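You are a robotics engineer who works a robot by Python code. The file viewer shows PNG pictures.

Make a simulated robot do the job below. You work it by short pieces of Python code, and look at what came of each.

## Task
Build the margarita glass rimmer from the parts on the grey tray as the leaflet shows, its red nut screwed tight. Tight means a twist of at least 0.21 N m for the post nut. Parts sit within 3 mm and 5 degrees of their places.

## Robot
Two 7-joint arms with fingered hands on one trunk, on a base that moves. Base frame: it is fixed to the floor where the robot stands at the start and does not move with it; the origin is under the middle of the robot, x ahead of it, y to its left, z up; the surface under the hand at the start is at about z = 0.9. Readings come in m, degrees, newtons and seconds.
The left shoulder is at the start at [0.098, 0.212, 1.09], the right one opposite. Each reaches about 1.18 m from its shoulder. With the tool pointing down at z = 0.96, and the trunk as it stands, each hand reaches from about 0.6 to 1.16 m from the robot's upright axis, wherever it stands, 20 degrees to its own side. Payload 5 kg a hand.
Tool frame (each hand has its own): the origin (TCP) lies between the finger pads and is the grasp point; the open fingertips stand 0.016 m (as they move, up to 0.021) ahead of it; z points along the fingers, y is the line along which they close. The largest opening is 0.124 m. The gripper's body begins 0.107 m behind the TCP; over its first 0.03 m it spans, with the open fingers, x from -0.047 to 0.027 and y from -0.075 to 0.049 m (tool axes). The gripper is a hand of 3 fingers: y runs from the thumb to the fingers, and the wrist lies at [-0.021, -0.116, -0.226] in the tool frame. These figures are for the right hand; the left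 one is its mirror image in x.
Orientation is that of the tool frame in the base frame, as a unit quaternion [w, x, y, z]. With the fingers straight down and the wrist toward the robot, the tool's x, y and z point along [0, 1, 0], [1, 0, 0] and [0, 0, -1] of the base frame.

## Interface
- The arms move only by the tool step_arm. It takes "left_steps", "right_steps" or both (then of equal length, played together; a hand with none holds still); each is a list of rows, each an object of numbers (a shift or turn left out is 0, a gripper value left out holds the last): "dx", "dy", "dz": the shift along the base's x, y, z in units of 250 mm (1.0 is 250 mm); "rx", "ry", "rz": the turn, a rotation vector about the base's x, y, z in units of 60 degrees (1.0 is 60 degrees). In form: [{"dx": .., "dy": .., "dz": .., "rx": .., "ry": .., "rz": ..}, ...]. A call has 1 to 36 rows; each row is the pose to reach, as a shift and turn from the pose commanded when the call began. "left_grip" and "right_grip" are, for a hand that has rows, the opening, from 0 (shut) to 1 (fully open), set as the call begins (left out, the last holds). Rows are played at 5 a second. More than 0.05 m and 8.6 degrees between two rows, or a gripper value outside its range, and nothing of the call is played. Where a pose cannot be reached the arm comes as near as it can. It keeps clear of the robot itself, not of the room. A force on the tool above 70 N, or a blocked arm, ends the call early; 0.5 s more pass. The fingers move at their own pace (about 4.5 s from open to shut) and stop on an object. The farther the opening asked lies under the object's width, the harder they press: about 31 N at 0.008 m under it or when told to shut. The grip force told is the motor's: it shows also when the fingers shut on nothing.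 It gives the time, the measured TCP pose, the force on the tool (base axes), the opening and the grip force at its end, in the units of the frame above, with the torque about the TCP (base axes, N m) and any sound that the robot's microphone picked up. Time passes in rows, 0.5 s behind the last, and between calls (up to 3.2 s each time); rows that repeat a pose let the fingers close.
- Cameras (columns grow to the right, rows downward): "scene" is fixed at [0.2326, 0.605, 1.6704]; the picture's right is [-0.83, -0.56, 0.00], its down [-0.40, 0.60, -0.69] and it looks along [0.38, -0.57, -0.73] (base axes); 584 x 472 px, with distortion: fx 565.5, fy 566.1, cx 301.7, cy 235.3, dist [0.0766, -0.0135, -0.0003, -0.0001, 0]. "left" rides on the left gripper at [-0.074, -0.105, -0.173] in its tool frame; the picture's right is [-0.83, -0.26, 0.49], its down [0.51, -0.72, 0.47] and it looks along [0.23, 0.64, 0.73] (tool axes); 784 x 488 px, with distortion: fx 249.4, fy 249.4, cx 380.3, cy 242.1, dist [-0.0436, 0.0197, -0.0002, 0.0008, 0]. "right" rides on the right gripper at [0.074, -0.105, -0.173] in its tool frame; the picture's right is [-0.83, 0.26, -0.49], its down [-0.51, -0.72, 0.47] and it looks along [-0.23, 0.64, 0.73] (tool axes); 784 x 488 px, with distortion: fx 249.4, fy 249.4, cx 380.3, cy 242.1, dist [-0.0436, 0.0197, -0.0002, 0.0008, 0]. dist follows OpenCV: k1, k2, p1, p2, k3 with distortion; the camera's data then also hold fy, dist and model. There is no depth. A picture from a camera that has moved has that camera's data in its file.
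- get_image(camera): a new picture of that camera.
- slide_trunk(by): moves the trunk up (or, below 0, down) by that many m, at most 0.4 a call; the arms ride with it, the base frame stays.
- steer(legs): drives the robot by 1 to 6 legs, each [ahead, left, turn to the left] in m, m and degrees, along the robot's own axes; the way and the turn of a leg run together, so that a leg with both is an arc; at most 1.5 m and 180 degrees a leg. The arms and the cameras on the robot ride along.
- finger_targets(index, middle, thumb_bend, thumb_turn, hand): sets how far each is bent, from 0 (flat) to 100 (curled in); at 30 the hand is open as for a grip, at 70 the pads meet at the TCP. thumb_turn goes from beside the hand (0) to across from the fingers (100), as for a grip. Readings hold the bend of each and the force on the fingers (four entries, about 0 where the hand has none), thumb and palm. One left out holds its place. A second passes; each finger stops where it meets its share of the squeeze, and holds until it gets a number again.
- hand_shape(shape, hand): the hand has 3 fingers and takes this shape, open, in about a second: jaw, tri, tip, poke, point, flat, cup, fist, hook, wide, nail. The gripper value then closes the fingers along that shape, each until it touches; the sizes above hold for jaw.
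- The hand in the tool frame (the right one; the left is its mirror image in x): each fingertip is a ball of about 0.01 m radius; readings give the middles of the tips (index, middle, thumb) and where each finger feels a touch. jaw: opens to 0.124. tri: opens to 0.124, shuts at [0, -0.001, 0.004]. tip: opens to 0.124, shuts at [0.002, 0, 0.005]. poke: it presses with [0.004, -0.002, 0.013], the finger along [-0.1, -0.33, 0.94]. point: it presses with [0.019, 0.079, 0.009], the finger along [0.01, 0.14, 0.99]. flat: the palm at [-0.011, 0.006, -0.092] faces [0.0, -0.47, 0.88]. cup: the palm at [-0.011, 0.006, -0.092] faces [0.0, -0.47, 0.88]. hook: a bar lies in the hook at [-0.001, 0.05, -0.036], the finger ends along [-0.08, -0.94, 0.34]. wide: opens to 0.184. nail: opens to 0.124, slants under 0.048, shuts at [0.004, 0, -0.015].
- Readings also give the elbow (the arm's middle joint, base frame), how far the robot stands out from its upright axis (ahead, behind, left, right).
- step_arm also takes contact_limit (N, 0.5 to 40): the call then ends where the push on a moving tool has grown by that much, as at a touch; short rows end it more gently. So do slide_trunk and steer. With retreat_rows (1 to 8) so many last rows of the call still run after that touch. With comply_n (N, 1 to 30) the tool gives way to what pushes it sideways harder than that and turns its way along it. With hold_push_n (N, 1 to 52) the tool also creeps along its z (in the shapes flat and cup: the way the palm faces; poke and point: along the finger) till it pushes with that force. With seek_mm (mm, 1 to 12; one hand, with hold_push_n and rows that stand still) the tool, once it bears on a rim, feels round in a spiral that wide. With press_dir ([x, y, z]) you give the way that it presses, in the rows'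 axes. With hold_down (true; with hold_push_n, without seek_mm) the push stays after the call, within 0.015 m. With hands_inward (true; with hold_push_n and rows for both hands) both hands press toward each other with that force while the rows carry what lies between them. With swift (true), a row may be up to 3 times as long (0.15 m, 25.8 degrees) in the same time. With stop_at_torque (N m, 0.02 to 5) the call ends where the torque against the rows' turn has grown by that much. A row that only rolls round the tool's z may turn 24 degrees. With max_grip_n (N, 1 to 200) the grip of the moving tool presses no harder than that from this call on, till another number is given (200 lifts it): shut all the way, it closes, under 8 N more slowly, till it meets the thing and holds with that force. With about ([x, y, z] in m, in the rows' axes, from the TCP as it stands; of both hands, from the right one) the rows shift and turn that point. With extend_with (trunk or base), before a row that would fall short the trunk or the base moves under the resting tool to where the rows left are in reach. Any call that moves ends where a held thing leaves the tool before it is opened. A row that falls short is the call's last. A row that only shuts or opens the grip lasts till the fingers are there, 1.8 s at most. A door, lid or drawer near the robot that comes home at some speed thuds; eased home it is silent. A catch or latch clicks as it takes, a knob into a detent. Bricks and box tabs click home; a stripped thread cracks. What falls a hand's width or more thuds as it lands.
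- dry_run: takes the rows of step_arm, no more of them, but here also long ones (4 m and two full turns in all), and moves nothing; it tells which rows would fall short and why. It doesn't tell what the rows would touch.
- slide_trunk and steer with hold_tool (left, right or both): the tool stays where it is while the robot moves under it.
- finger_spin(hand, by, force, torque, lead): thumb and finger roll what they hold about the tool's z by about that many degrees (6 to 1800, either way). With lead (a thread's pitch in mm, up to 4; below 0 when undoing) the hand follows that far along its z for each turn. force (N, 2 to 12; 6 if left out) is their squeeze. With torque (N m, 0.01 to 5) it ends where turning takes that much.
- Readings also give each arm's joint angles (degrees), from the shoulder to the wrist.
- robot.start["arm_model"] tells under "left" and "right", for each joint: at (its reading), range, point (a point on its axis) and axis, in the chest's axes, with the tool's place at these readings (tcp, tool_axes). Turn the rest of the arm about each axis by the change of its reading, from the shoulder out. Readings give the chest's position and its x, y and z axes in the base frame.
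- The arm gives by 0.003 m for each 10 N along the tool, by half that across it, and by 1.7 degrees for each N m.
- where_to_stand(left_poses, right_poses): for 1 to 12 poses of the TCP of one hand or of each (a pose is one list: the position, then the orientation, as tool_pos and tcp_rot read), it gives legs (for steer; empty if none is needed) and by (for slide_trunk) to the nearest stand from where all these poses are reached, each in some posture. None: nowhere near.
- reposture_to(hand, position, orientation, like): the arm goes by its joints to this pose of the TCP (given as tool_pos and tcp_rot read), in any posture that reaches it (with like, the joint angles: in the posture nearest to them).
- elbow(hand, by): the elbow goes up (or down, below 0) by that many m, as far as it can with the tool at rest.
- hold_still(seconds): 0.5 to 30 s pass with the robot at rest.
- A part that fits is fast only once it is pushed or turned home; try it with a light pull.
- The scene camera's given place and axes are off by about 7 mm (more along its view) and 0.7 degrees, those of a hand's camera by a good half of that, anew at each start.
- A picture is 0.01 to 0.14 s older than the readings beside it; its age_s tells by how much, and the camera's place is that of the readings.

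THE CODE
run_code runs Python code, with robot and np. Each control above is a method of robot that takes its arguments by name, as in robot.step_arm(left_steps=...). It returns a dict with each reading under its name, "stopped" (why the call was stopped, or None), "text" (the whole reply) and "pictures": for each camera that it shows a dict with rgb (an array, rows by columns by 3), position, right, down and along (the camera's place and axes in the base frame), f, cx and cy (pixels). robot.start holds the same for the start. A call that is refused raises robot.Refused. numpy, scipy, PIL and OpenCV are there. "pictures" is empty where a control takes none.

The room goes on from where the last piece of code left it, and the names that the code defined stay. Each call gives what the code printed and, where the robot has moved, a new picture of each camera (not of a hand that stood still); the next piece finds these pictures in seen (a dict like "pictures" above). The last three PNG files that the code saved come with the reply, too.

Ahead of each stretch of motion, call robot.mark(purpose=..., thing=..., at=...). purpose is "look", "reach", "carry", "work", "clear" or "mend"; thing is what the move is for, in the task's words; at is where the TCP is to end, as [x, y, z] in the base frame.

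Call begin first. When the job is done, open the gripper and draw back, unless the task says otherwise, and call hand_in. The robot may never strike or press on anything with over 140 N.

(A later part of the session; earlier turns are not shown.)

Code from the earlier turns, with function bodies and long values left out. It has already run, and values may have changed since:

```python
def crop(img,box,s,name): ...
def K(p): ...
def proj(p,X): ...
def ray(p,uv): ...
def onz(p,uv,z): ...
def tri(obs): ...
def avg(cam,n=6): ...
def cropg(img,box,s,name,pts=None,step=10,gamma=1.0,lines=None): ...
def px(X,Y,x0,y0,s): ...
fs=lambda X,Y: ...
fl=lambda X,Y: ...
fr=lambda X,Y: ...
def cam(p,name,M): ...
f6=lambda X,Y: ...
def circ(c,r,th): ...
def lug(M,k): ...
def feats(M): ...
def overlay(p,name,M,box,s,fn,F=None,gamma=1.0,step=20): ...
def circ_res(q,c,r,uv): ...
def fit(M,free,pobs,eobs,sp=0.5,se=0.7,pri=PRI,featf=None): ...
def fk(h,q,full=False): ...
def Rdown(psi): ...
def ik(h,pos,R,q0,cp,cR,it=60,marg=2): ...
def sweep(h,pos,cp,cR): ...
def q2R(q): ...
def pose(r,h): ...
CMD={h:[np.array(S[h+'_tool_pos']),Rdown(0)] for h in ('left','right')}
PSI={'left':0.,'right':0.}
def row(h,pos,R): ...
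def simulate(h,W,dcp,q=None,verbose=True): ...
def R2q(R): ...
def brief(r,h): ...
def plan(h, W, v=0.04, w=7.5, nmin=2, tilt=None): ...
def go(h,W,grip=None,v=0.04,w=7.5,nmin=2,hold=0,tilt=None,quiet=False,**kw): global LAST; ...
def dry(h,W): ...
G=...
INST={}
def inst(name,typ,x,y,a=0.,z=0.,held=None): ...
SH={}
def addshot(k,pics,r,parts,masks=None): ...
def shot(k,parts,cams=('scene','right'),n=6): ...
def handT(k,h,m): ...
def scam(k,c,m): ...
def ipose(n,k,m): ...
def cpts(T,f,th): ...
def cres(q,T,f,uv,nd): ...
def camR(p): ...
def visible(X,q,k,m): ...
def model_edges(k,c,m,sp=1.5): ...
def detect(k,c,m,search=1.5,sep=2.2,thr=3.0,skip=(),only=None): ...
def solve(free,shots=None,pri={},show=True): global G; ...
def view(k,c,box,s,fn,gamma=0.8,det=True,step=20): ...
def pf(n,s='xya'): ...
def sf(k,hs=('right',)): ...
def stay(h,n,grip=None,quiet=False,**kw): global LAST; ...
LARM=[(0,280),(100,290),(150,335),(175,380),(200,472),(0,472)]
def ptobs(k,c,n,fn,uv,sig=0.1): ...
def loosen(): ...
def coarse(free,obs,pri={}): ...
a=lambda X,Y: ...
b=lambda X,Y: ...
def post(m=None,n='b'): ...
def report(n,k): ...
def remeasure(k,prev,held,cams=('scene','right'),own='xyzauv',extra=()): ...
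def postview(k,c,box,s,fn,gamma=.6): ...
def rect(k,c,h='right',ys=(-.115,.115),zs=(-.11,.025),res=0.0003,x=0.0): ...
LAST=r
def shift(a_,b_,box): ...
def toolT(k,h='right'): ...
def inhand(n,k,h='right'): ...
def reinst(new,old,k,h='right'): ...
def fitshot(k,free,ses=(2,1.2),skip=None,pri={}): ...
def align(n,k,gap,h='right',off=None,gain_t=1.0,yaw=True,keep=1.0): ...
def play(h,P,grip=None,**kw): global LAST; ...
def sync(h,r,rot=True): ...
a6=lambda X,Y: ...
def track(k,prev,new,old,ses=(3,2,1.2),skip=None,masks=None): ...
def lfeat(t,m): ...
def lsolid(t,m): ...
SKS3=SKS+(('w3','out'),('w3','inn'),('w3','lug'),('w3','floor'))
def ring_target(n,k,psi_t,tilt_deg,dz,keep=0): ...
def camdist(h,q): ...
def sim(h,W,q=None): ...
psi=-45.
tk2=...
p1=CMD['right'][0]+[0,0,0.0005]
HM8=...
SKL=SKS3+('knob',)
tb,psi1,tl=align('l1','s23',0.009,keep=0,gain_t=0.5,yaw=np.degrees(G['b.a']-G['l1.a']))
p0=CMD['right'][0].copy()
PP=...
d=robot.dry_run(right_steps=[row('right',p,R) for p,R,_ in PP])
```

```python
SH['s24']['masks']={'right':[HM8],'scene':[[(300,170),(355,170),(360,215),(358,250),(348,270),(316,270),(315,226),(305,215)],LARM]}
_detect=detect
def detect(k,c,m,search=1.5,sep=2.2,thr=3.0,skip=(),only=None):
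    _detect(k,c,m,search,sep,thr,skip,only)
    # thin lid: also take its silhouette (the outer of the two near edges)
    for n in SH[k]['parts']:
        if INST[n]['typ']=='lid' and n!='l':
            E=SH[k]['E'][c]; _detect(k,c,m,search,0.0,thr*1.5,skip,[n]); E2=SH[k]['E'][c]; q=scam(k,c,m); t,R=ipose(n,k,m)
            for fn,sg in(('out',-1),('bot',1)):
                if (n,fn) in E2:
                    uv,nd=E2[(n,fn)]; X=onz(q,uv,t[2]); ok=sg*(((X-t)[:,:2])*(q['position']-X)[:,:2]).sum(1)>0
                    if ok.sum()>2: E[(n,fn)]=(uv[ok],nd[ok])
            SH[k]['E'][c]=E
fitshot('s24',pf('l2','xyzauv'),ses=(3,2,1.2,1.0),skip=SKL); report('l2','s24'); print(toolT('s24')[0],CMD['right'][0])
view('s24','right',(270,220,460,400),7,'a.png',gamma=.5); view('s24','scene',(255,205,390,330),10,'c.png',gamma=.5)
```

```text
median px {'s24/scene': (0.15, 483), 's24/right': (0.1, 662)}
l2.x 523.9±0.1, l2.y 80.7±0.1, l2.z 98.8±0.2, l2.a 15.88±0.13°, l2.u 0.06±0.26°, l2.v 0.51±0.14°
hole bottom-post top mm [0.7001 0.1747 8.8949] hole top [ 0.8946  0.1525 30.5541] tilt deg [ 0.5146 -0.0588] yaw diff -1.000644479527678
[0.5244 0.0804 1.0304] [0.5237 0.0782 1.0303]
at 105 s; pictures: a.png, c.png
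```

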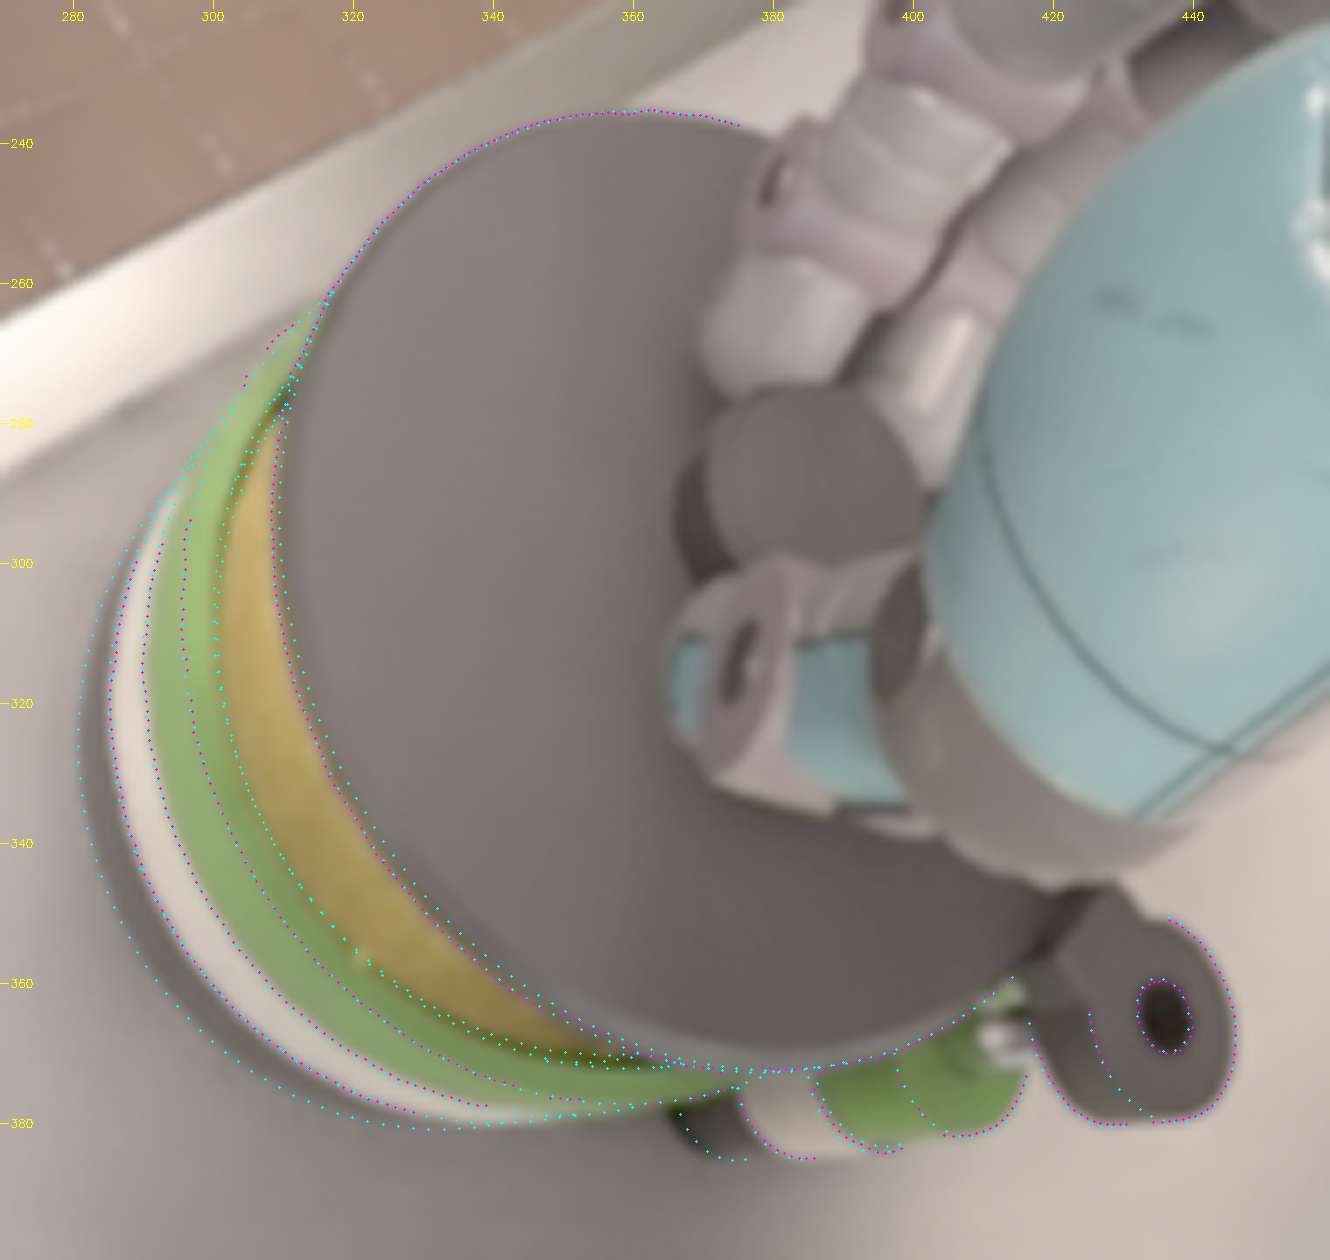

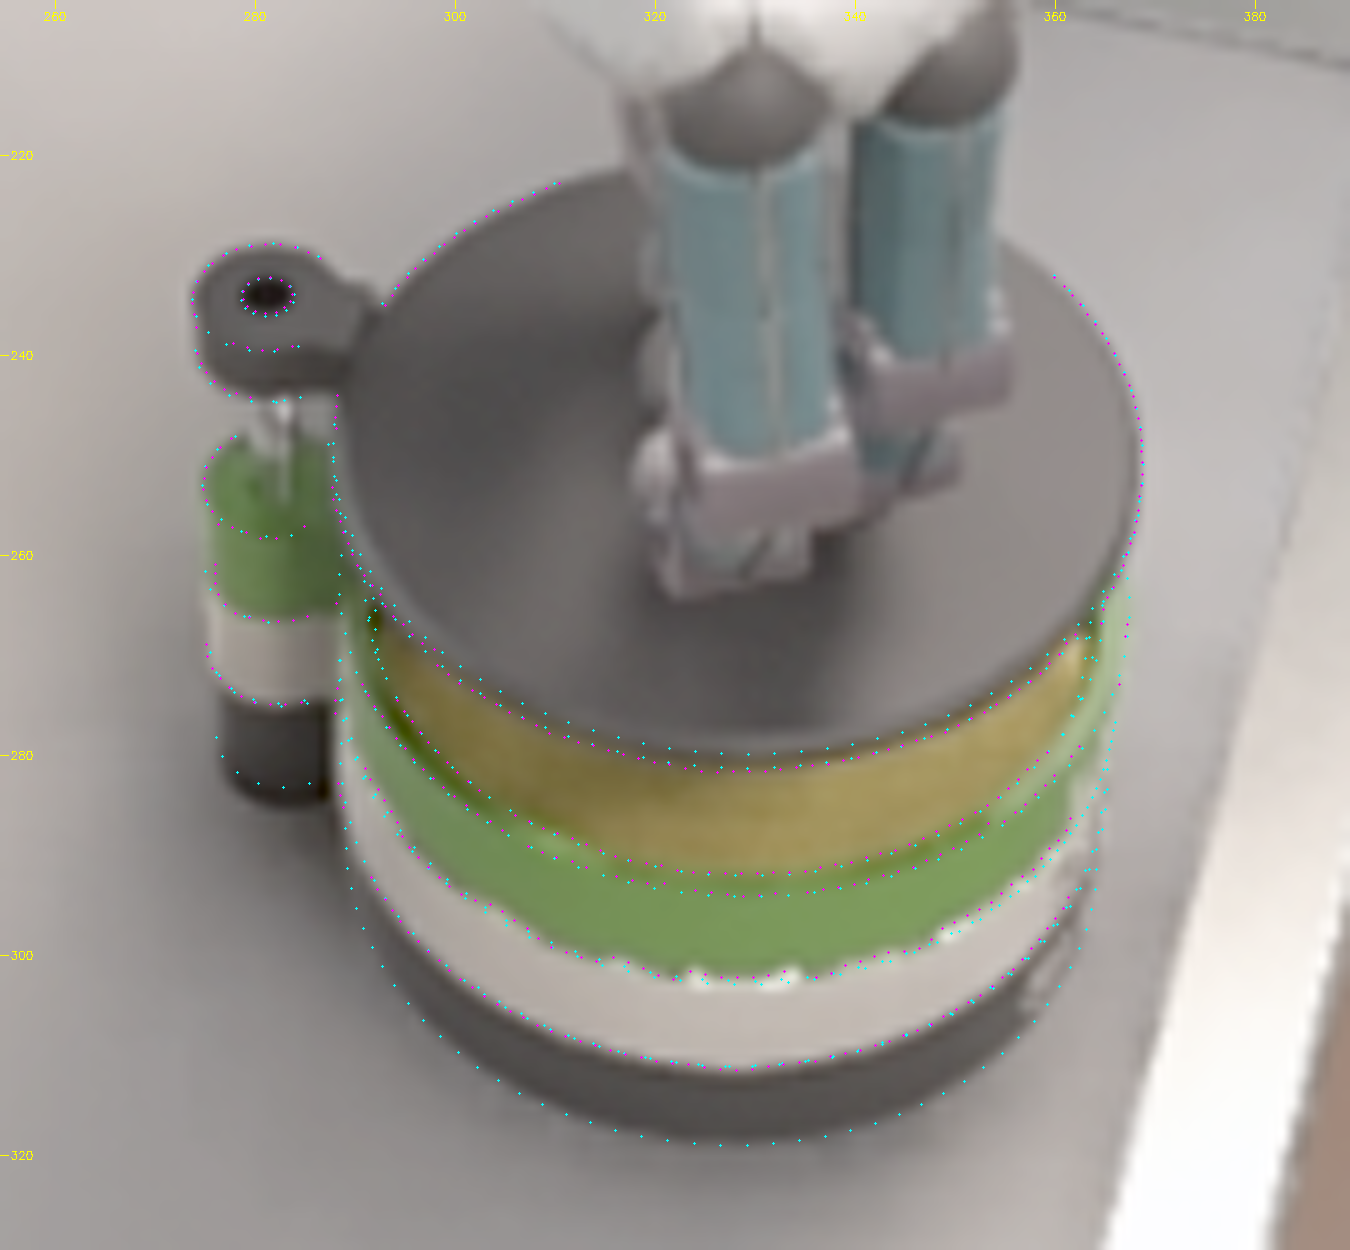

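```python
tp,ps2,tl=align('l2','s24',0.003,keep=0.9,gain_t=0.8); print(tp,ps2,np.degrees(tl))
PP=plan('right',[(tp,ps2)],v=0.004,tilt=tl,nmin=3)
PP+=[(tp-[0,0,0.0016*i],PP[-1][1],ps2) for i in range(1,7)]
r=play('right',PP,contact_limit=2.5)
def trackl(k,prev,new,old,skip=None):
    shot(k,SH[prev]['parts']); reinst(new,old,k)
    SH[k]['masks']={'right':[HM8],'scene':[[(300,170),(355,170),(360,215),(358,262),(348,283),(316,283),(314,238),(303,225)],LARM]}
    fitshot(k,pf(new,'xyzauv'),ses=(3,2,1.2,1.0),skip=skip or SKL); report(new,k); print(toolT(k)[0],CMD['right'][0])
    view(k,'right',(270,220,470,400),6,'a.png',gamma=.5)
trackl('s25','s24','l3','l2')
```

```text
[0.5233 0.077  1.0239] 134.95739015407614 [ 0.2814 -0.591   0.0012]
9 rows
t 107.2 stopped None
  tool_pos [0.524, 0.0786, 1.0151]
  tcp_rot [0.005, -0.382, 0.924, -0.001]
  wrist_force [0.8, -0.1, -1.5]
  ft_torque [-0.02, 0.01, 0.0]
  finger_gap 0.0206
  grasp_force 11.5
  bend [63.0, 63.0, 62.0, 100.0]
  finger forces [4.9, 6.4, 0.0, 0.1, 10.9, 0.1]
  fingertips [[0.0114, 0.0186, 0.0043], [-0.0133, 0.0207, 0.0059], [-0.0001, -0.024, 0.0049]]
  joint angles [108.6, 28.5, -97.6, 105.6, 120.7, -64.6, -67.7]
  elbow [0.4847, -0.4098, 1.3013]
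 * right_touch [[0.0091, 0.013, 0.0046], [-0.0085, 0.0139, 0.0042], [0.0009, -0.0163, 0.0027]]
 * right joints allow a turn about the tool's z of [200.0, -130.0]
median px {'s25/scene': (0.15, 421), 's25/right': (0.1, 650)}
l3.x 524.6±0.1, l3.y 78.7±0.1, l3.z 83.5±0.2, l3.a 17.26±0.14°, l3.u 0.54±0.29°, l3.v -0.73±0.16°
hole bottom-post top mm [ 0.8705 -0.0791 -4.5965] hole top [ 0.5933 -0.2816 17.0609] tilt deg [-0.7333 -0.5358] yaw diff 0.37360267412720216
[0.5245 0.0783 1.0154] [0.5233 0.077  1.0143]
at 107 s; pictures: scene, right, a.png
```

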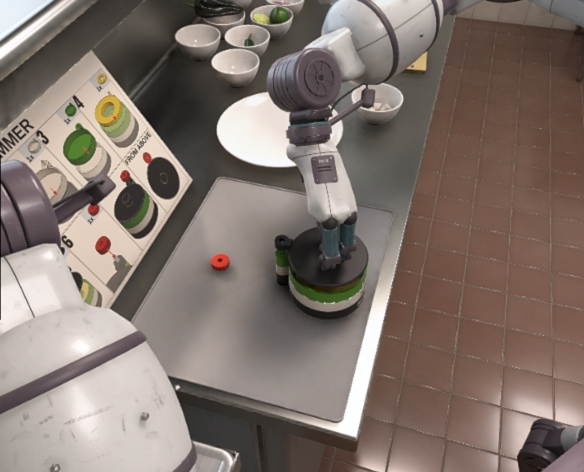

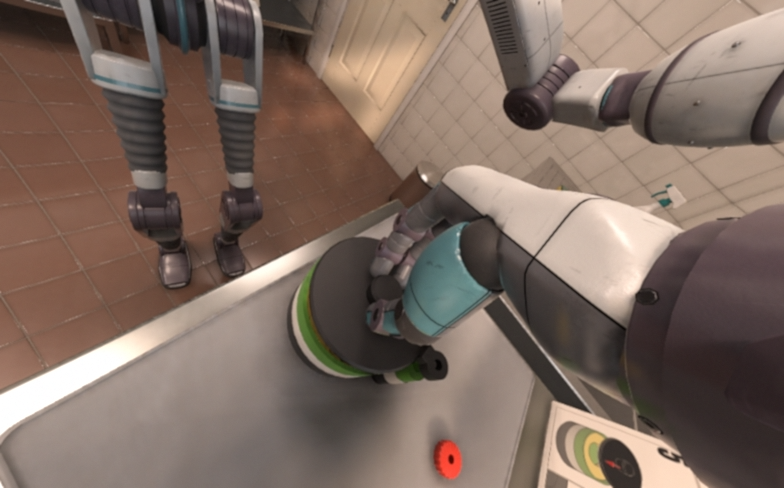

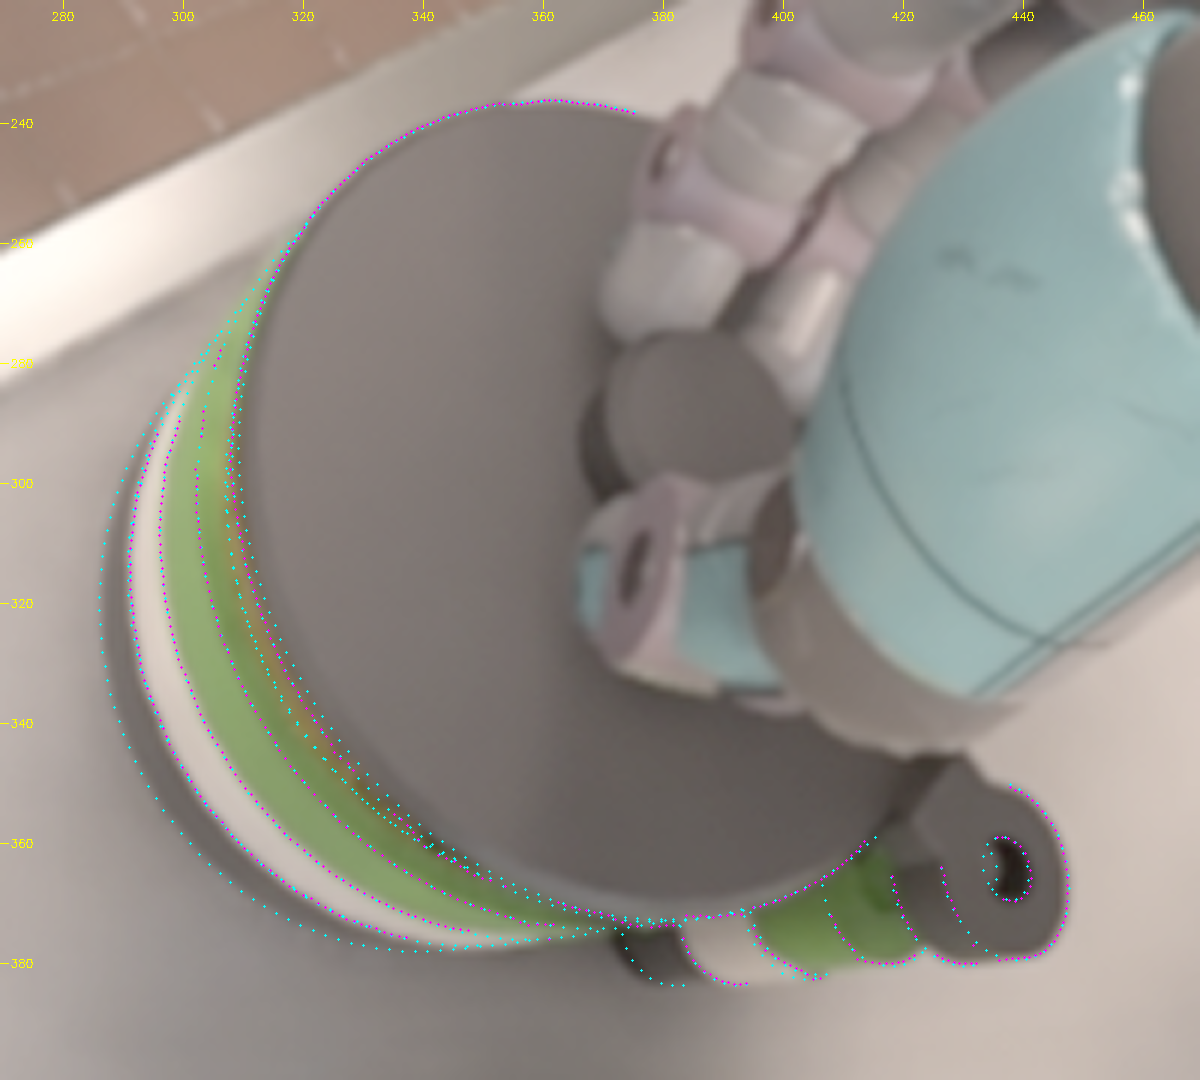

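```python
p0=CMD['right'][0].copy(); R0=CMD['right'][1]
PP=[(p0+np.array([-.0007,.0003,0])*min(1,i/2)-[0,0,0.0192*i/11],R0,PSI['right']) for i in range(1,12)]
r=play('right',PP,contact_limit=3.5)
SKL2=SKL+(('gs','out'),('gs','inn'),('gs','lug'),('gs','floor'),'ys')
trackl('s26','s25','l4','l3',skip=SKL2)
view('s26','scene',(255,205,390,330),10,'c.png',gamma=.5)
```

```text
11 rows
t 110.2 stopped stopped in row 11 (right hand): the force on the tool changed by as much as was asked; the commanded pose now lies on the row's line, as far along as the tool got
  tool_pos [0.5214, 0.0786, 0.9981]
  tcp_rot [0.004, -0.382, 0.924, -0.001]
  wrist_force [-0.5, -0.4, 0.9]
  ft_torque [-0.03, 0.02, 0.0]
  finger_gap 0.0205
  grasp_force 11.3
  bend [64.0, 64.0, 62.0, 100.0]
  finger forces [5.6, 6.4, 0.1, 0.1, 11.7, 0.0]
  fingertips [[0.0114, 0.0186, 0.0043], [-0.0133, 0.0207, 0.0059], [-0.0001, -0.024, 0.0049]]
  joint angles [107.4, 28.3, -98.5, 105.2, 119.8, -63.6, -68.2]
  elbow [0.4845, -0.4073, 1.291]
 * right_touch [[0.0103, 0.0128, 0.0064], [-0.0085, 0.0144, 0.0042], [0.0015, -0.0164, 0.0037]]
 * right joints allow a turn about the tool's z of [200.0, -130.0]
 * stopped in row 11 (right hand) the force on the tool changed by as much as was asked; the commanded pose now lies on the row's line, as far along as the tool got
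median px {'s26/scene': (0.11, 336), 's26/right': (0.15, 507)}
l4.x 523.3±0.1, l4.y 79.5±0.1, l4.z 65.9±0.2, l4.a 17.29±0.19°, l4.u 0.17±0.30°, l4.v 0.01±0.18°
hole bottom-post top mm [ -0.5102   0.7106 -23.3112] hole top [-0.506   0.6472 -1.6512] tilt deg [ 0.011  -0.1677] yaw diff 0.40659381294450786
[0.5231 0.0791 0.9979] [0.5214 0.0786 0.9981]
at 110 s; pictures: scene, right, a.png, c.png
```

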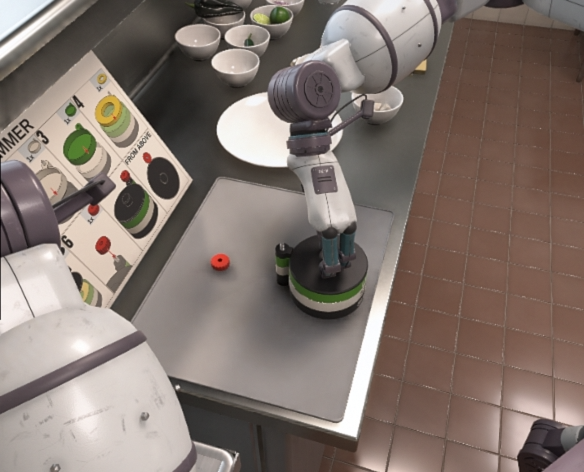

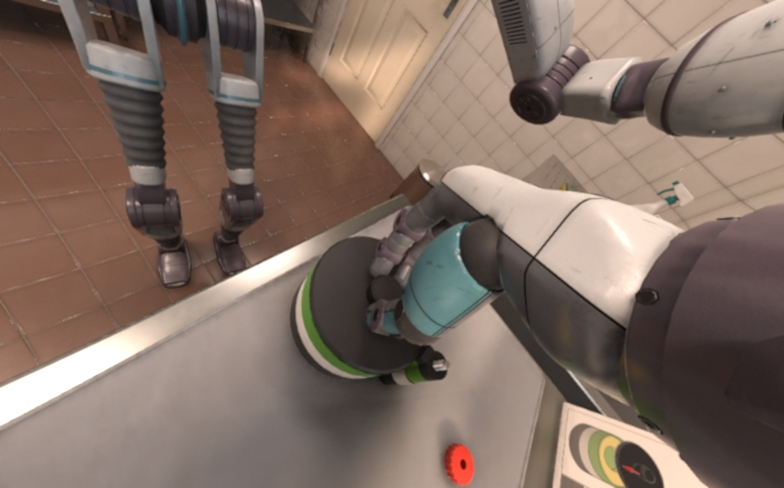

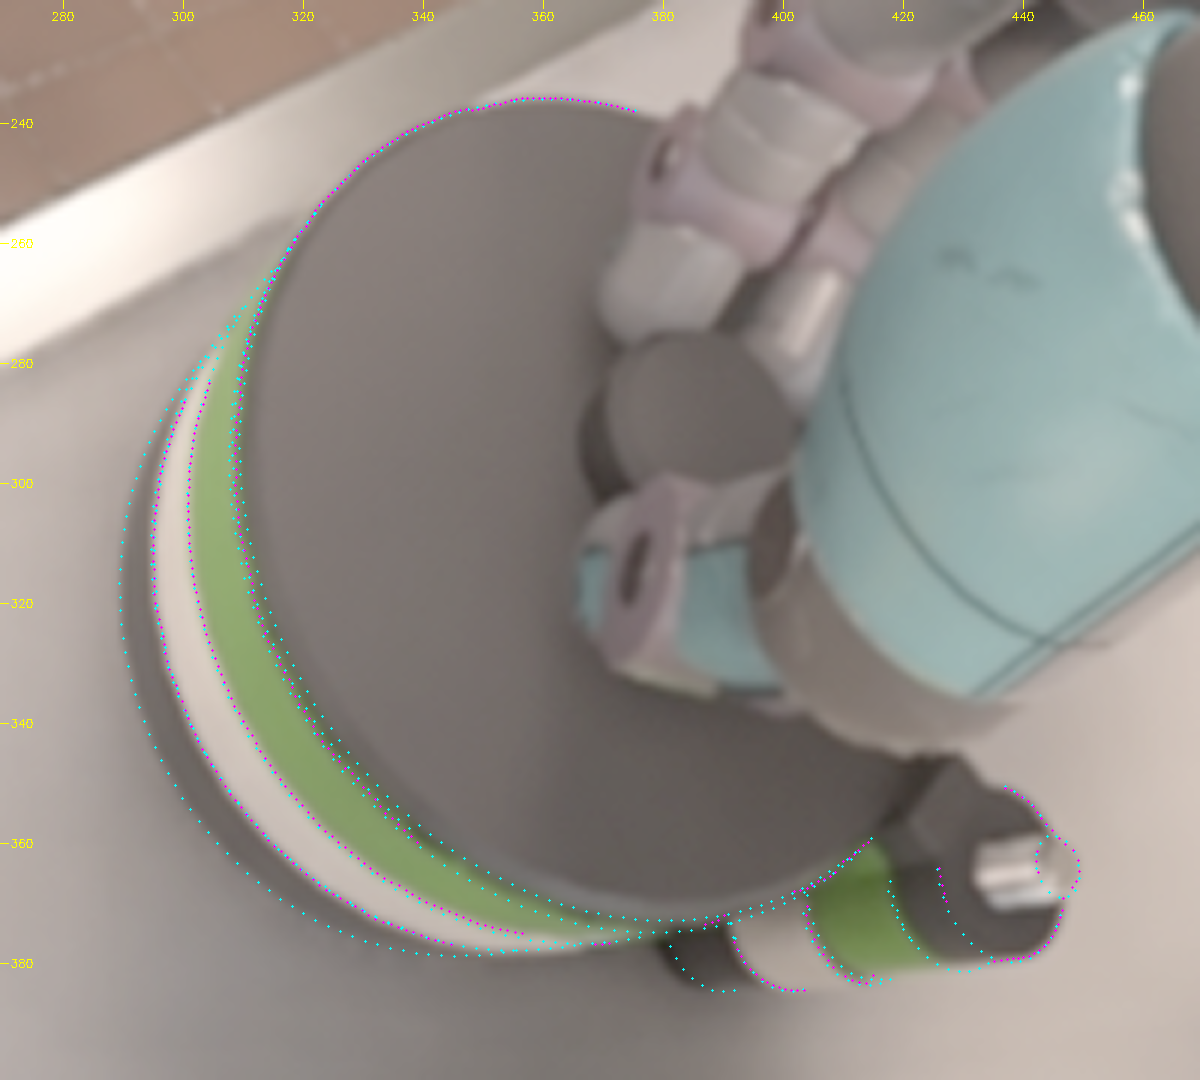

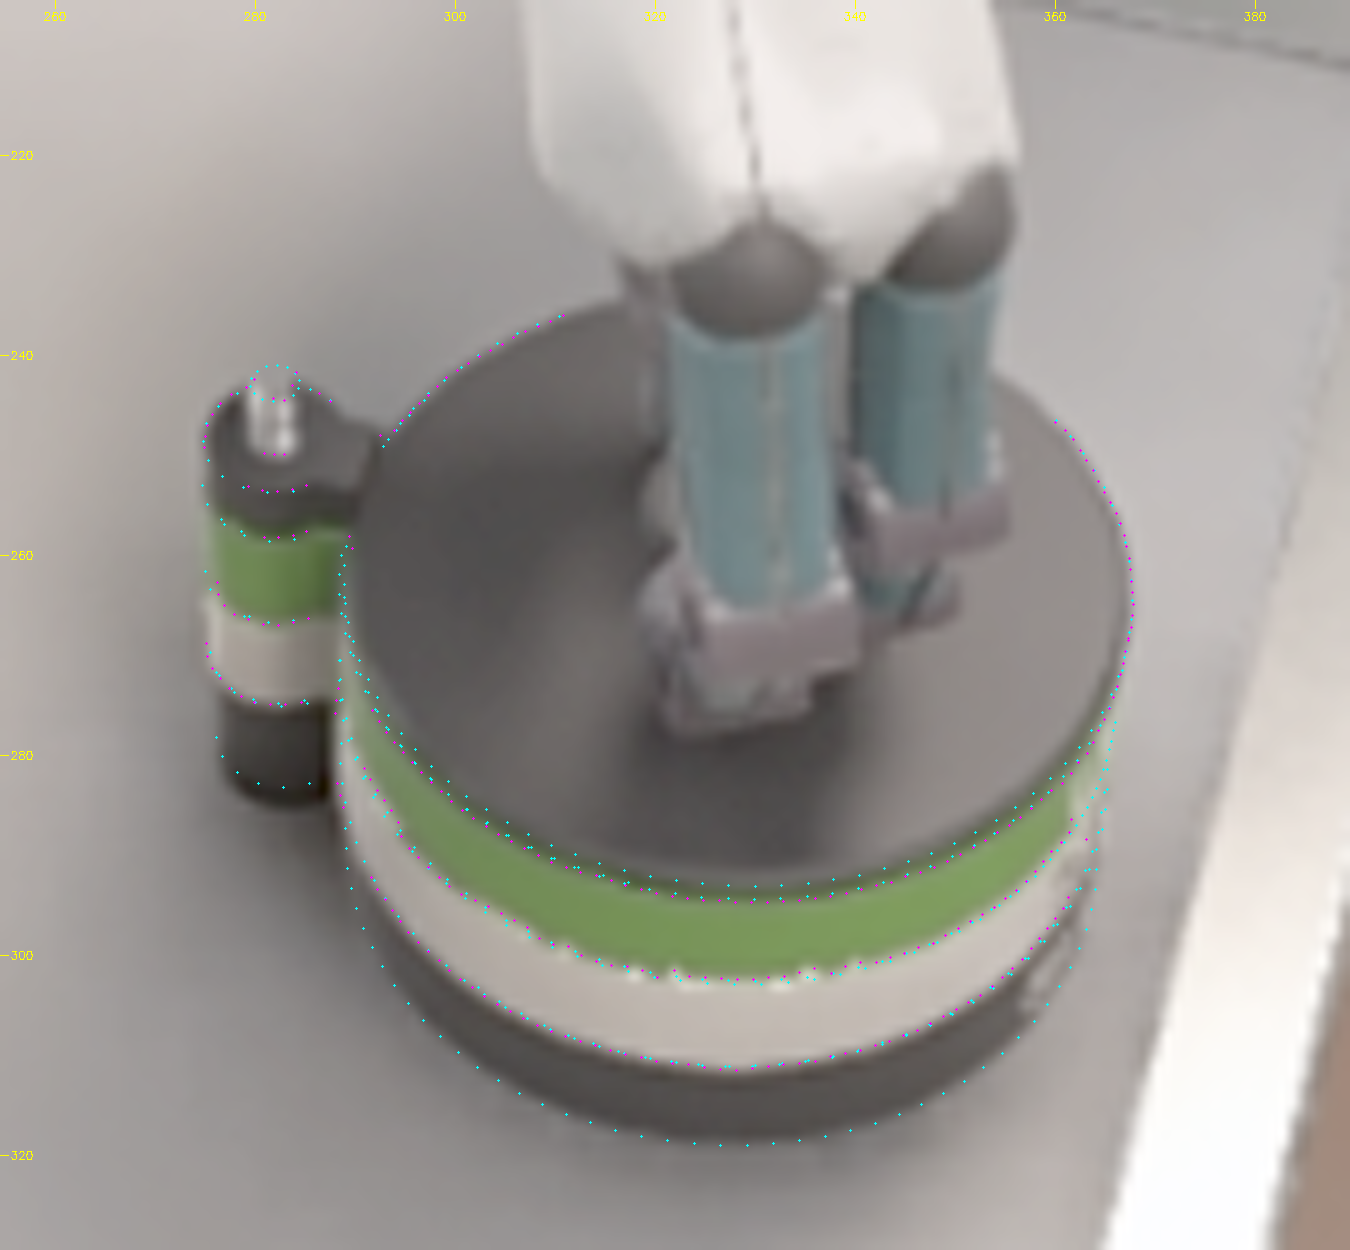

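```python
CMD['right']=[np.r_[PP[-1][0][:2],0.9972],R0]; PSI['right']=PP[-1][2]
p0=CMD['right'][0].copy(); ps0=PSI['right']
robot.mark(purpose='clear',thing='black lid',at=[0.54,0.083,1.035])
r=stay('right',2,grip=0.055/0.124,quiet=True); print(r['right_finger_gap'],r['right_finger forces'],r['stopped'])
if r['right_finger_gap']>0.04:
    r=play('right',plan('right',[(p0+[0,0,0.022],ps0-3),(np.array([0.54,0.083,1.035]),ps0-12)],tilt=[0,0,0],v=0.016))
    psi=80.; tn=np.array([G['n.x']-.0005,G['n.y']-.001,0.948])-0.002*Rdown(psi)[:,0]
    robot.mark(purpose='reach',thing='red nut',at=[tn[0],tn[1],0.921])
    r=robot.hand_shape(shape='tip',hand='right')
    r=play('right',plan('right',[(np.array([0.66,0.122,1.028]),psi+10),(tn+[0,0,0.025],psi),(tn,psi)],v=0.025),grip=0.048/0.124)
    inst('ls','lid',G['l4.x'],G['l4.y'],G['l4.a'],z=G['l4.z'])
    shot('s27',['b','ls','n','w3','gs'])
```

```text
0.0546 [0.0, 0.0, 0.0, 0.1, 0.0, 0.0] None
4 rows
t 113.1 stopped None
  tool_pos [0.5384, 0.0844, 1.0344]
  tcp_rot [0.0, -0.285, 0.959, -0.001]
  wrist_force [-0.8, 0.6, -0.3]
  ft_torque [0.0, 0.0, 0.02]
  finger_gap 0.055
  grasp_force 0.1
  bend [52.0, 52.0, 53.0, 100.0]
  finger forces [0.1, 0.0, 0.0, 0.1, 0.0, 0.0]
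  fingertips [[0.0121, 0.0364, 0.0052], [-0.0128, 0.0367, 0.0049], [0.0002, -0.0392, 0.0044]]
  joint angles [110.9, 29.7, -98.0, 106.2, 119.7, -59.3, -57.1]
  elbow [0.479, -0.417, 1.3191]
 * right joints allow a turn about the tool's z of [190.0, -140.0]
15 rows
t 117.7 stopped None
  tool_pos [0.7108, 0.136, 0.9484]
  tcp_rot [0.0, 0.085, 0.996, 0.002]
  wrist_force [-0.9, -0.1, -0.7]
  ft_torque [-0.01, 0.0, 0.02]
  finger_gap 0.05
  grasp_force 0.0
  bend [54.0, 93.0, 54.0, 100.0]
  finger forces [0.0, 0.0, 0.0, 0.0, 0.0, 0.0]
  fingertips [[0.0005, 0.034, 0.005], [-0.013, -0.0043, -0.0572], [-0.0001, -0.0352, 0.0034]]
  joint angles [109.8, 21.2, -107.8, 87.3, 105.7, -36.9, -23.1]
  elbow [0.5044, -0.3542, 1.3048]
 * right joints allow a turn about the tool's z of [10.0, -150.0]
at 118 s; pictures: scene, right
```

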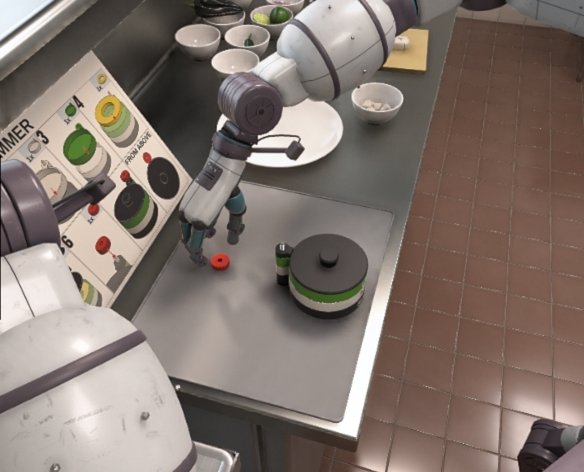

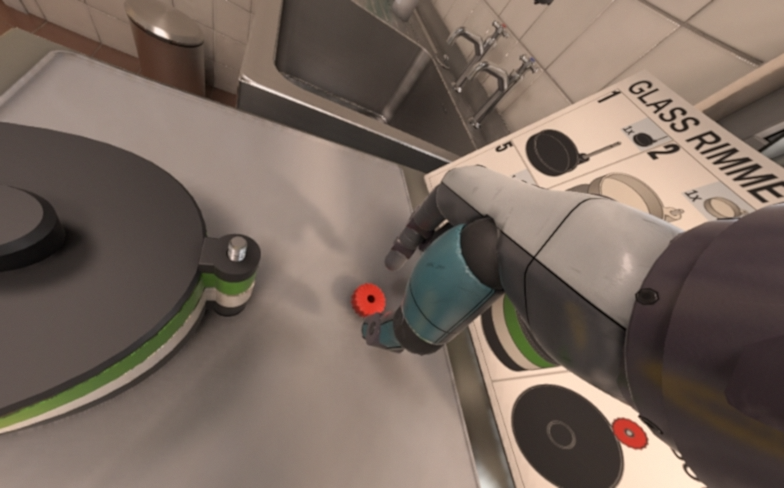

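```python
HM9=[(380,260),(412,195),(460,160),(784,190),(784,488),(690,488),(630,410),(560,365),(505,302),(432,358),(405,358),(380,355),(356,345),(356,318),(372,314),(392,310),(402,285),(392,274)]
SH['s27']['masks']={'right':[HM9],'scene':[[(175,215),(215,140),(255,160),(247,245),(226,248),(215,232),(210,268),(190,268)],LARM]}
fitshot('s27',pf('ls'),ses=(2.5,1.2),skip=SKL2); print(toolT('s27')[0],CMD['right'][0])
view('s27','right',(150,200,450,400),5,'a.png',gamma=.5)
p,R=toolT('s27')
cropg(SH['s27']['pics']['right']['rgb'],(340,230,430,360),9,'b.png',pts=proj(scam('s27','right',G),p+np.array(LAST['right_fingertips'])@R.T),gamma=.6)
cropg(SH['s27']['pics']['scene']['rgb'],(170,200,260,280),12,'c.png',pts=proj(scam('s27','scene',G),p+np.array(LAST['right_fingertips'])@R.T),gamma=.6)
print('nut in tool',R.T@(ipose('n','s27',G)[0]-p))
```

```text
median px {'s27/scene': (0.1, 365), 's27/right': (0.12, 564)}
ls.x 523.5±0.1, ls.y 79.2±0.1, ls.a 17.33±0.07°
[0.712  0.1355 0.9491] [0.7112 0.1348 0.948 ]
nut in tool [0.0022 0.0001 0.0374]
at 118 s; pictures: a.png, b.png, c.png
```

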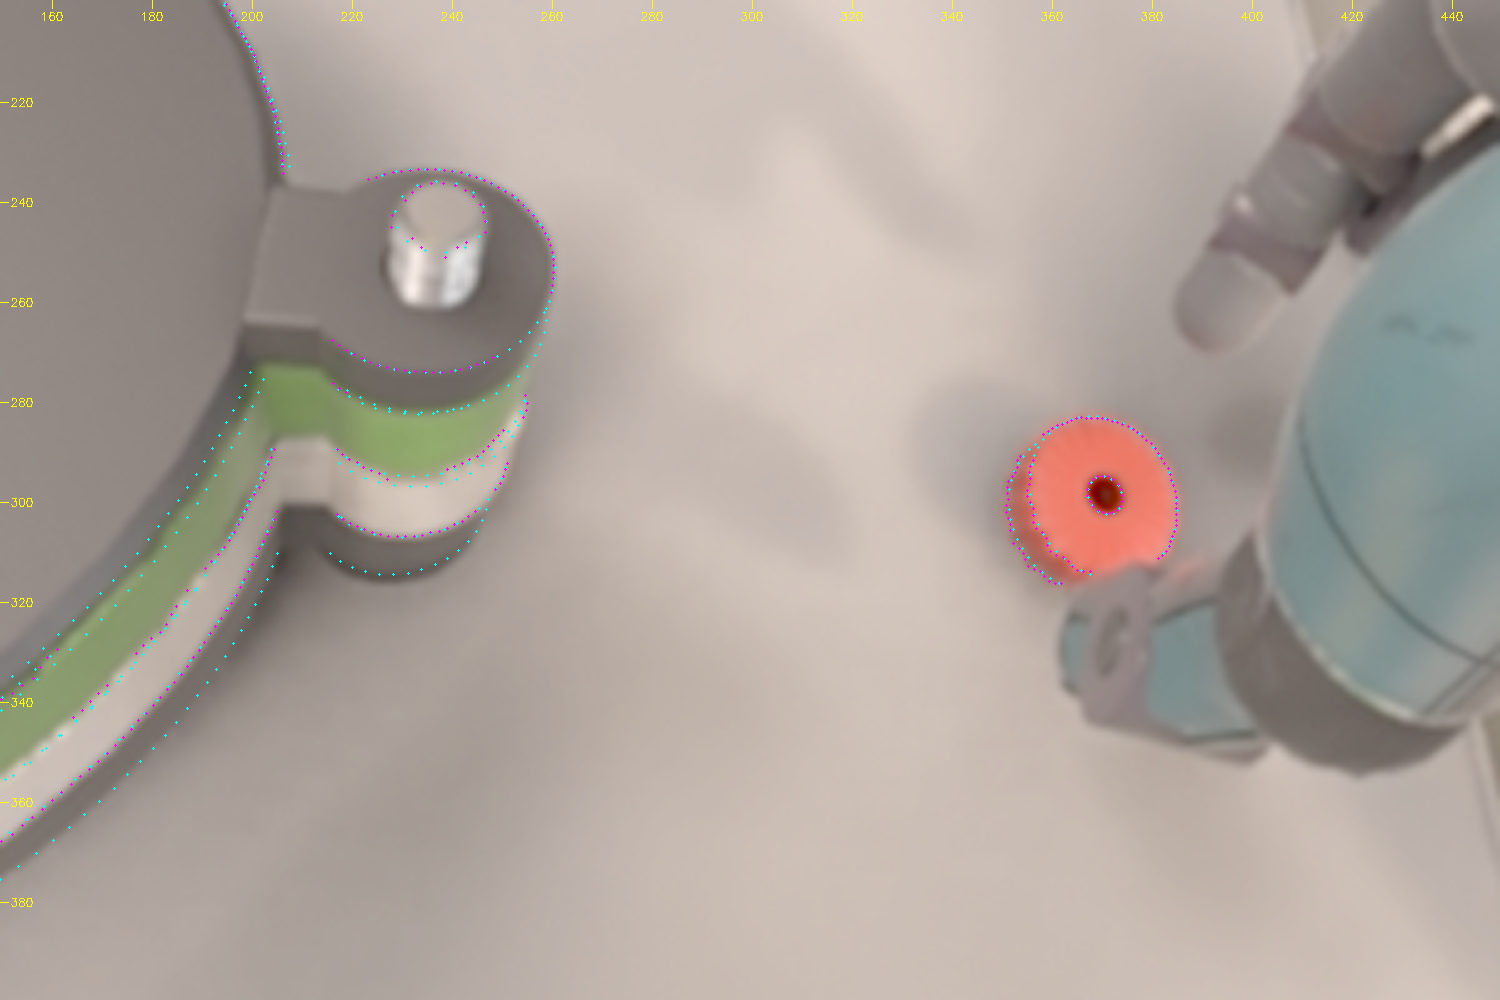

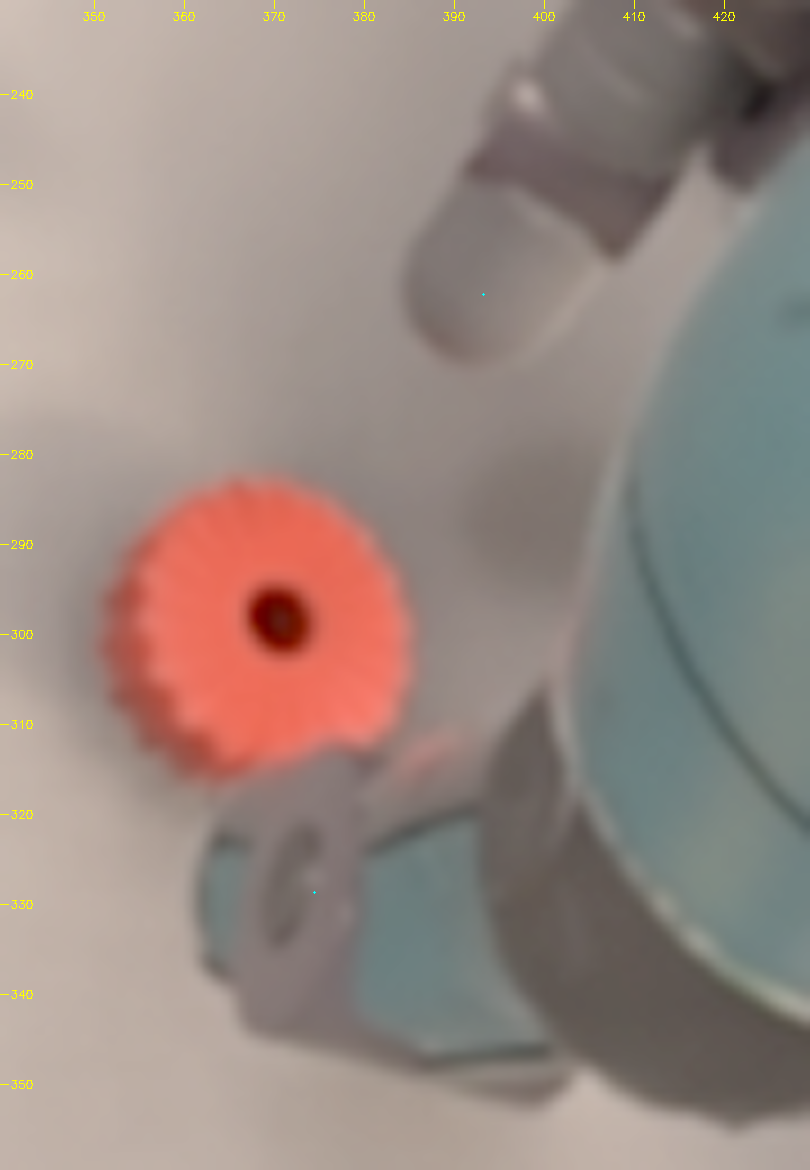

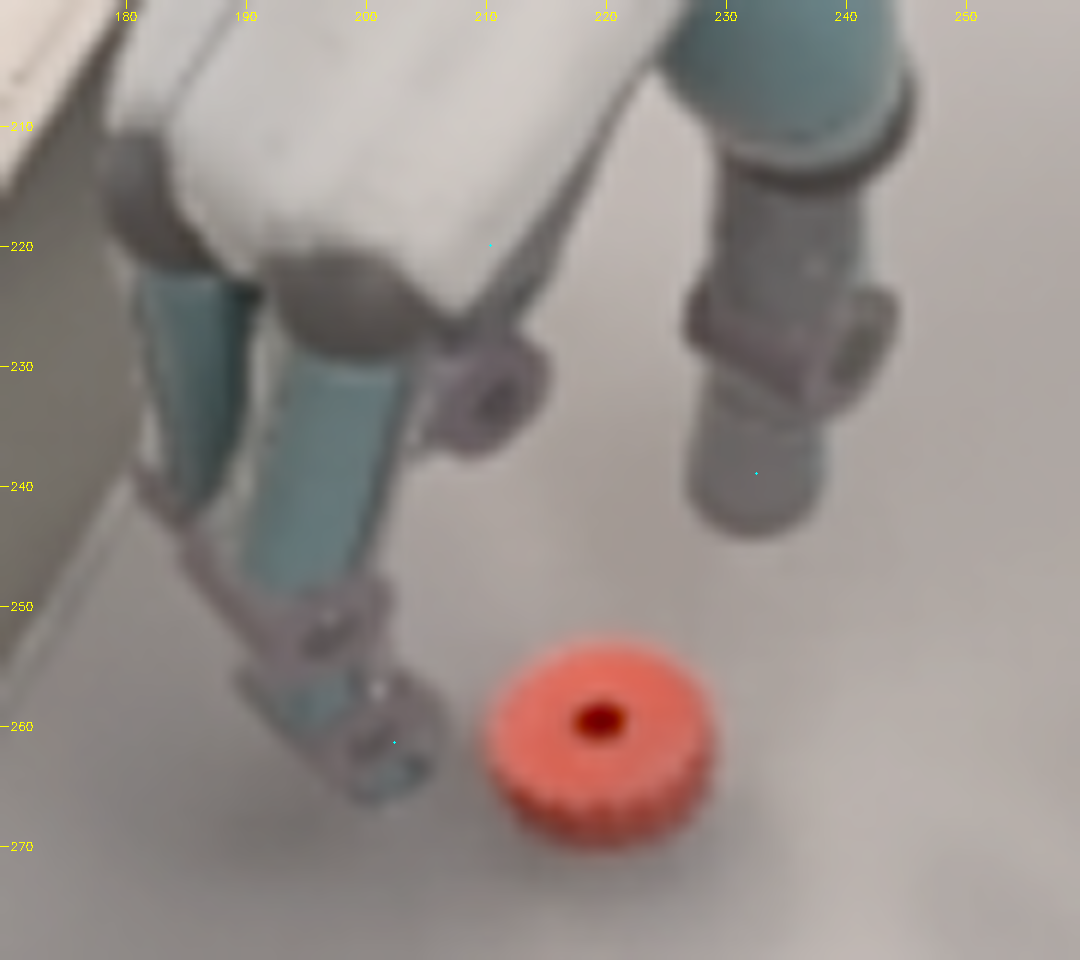

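```python
Rd=Rdown(psi); tn2=CMD['right'][0]+0.0015*Rd[:,0]+0.001*Rd[:,1]; tn2[2]=0.9213
r=play('right',plan('right',[(np.r_[tn2[:2],0.938],psi),(tn2,psi)],v=0.005),grip=0.044/0.124,contact_limit=2.5)
if r['stopped']: CMD['right']=[np.r_[tn2[:2],r['right_tool_pos'][2]],Rd]; PSI['right']=psi
r=stay('right',8,grip=0.0,max_grip_n=6)
```

```text
8 rows
t 119.8 stopped None
  tool_pos [0.7092, 0.1372, 0.9211]
  tcp_rot [0.001, 0.085, 0.996, 0.002]
  wrist_force [-1.3, 0.2, 0.7]
  ft_torque [-0.02, 0.0, -0.01]
  finger_gap 0.0464
  grasp_force 0.2
  bend [55.0, 93.0, 55.0, 100.0]
  finger forces [0.1, 0.0, 0.0, 0.0, 0.0, 0.0]
  fingertips [[0.0014, 0.0317, 0.0042], [-0.013, -0.0043, -0.0572], [0.0004, -0.0322, 0.0027]]
  joint angles [107.6, 20.7, -108.1, 86.4, 104.2, -35.7, -23.3]
  elbow [0.5075, -0.3512, 1.2885]
 * right joints allow a turn about the tool's z of [10.0, -150.0]
t 122.8 stopped None
  tool_pos [0.7093, 0.1371, 0.9215]
  tcp_rot [0.001, 0.085, 0.996, 0.002]
  wrist_force [0.8, -0.6, 0.2]
  ft_torque [0.01, -0.01, 0.03]
  finger_gap 0.0263
  grasp_force 6.3
  bend [60.0, 100.0, 63.0, 100.0]
  finger forces [4.7, 0.0, 0.1, 0.0, 4.8, 0.0]
  fingertips [[0.0021, 0.0239, 0.0042], [-0.0128, -0.0033, -0.0709], [0.0007, -0.0225, 0.0029]]
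  joint angles [107.6, 20.7, -108.1, 86.4, 104.1, -35.7, -23.3]
  elbow [0.5075, -0.3512, 1.2885]
 * left_mean force [0.14, -0.07, 0.03]
 * right_mean force [-0.13, -0.02, 0.19]
 * right_touch [[0.0012, 0.0164, 0.0047], None, [0.0008, -0.0134, 0.0036]]
 * right joints allow a turn about the tool's z of [10.0, -150.0]
at 123 s; pictures: scene, right
```

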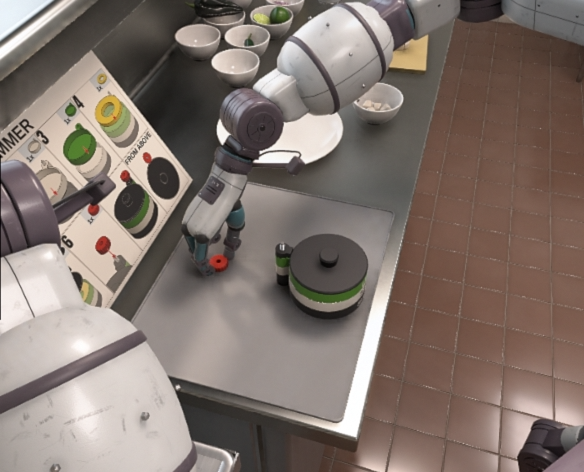

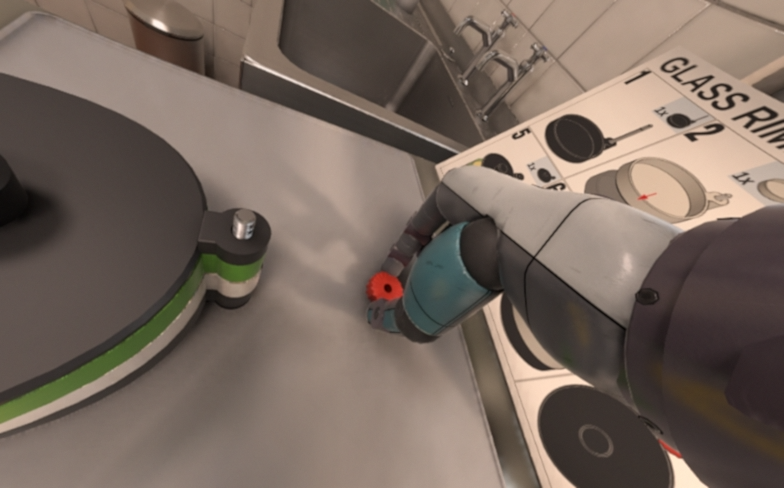

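```python
tq=post()+[-.0008,-.0008,0.0235]-0.001*Rd[:,0]-0.001*Rd[:,1]
robot.mark(purpose='carry',thing='red nut',at=[tq[0],tq[1],1.014])
p0=CMD['right'][0].copy()
r=play('right',plan('right',[(p0+[0,0,0.03],psi),(p0+[-0.025,-0.008,0.095],psi),(tq+[0.02,0.006,0.009],psi),(tq,psi)],v=0.02))
inst('n1','nut',post()[0],post()[1],z=0.103,held=('right','s28'))
shot('s28',['b','ls','n1','w3','gs'])
HM10=[(378,268),(405,205),(460,160),(784,190),(784,488),(690,488),(630,410),(560,365),(505,298),(438,347),(405,348),(380,340),(362,332),(362,305),(375,297),(400,296),(402,280),(392,276),(384,273)]
SH['s28']['masks']={'right':[HM10],'scene':[LARM]}
view('s28','right',(340,245,430,345),12,'a.png',gamma=.6); view('s28','scene',(245,195,325,290),12,'b.png',gamma=.6)
```

```text
15 rows
t 126.1 stopped None
  tool_pos [0.5982, 0.1005, 1.0249]
  tcp_rot [0.0, 0.087, 0.996, 0.0]
  wrist_force [1.0, 0.4, 0.8]
  ft_torque [0.0, 0.02, 0.02]
  finger_gap 0.0262
  grasp_force 5.7
  bend [60.0, 100.0, 63.0, 100.0]
  finger forces [4.7, 0.0, 0.1, 0.0, 4.7, 0.1]
  fingertips [[0.0021, 0.0239, 0.0042], [-0.0128, -0.0033, -0.0709], [0.0007, -0.0225, 0.0029]]
  joint angles [121.0, 29.8, -111.7, 110.1, 96.9, -34.7, -4.1]
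  elbow [0.4739, -0.4204, 1.3879]
 * right_touch [[0.0008, 0.0175, 0.0052], None, [0.0014, -0.013, 0.0037]]
 * right joints allow a turn about the tool's z of [160.0, -170.0]
at 126 s; pictures: scene, right, a.png, b.png
```

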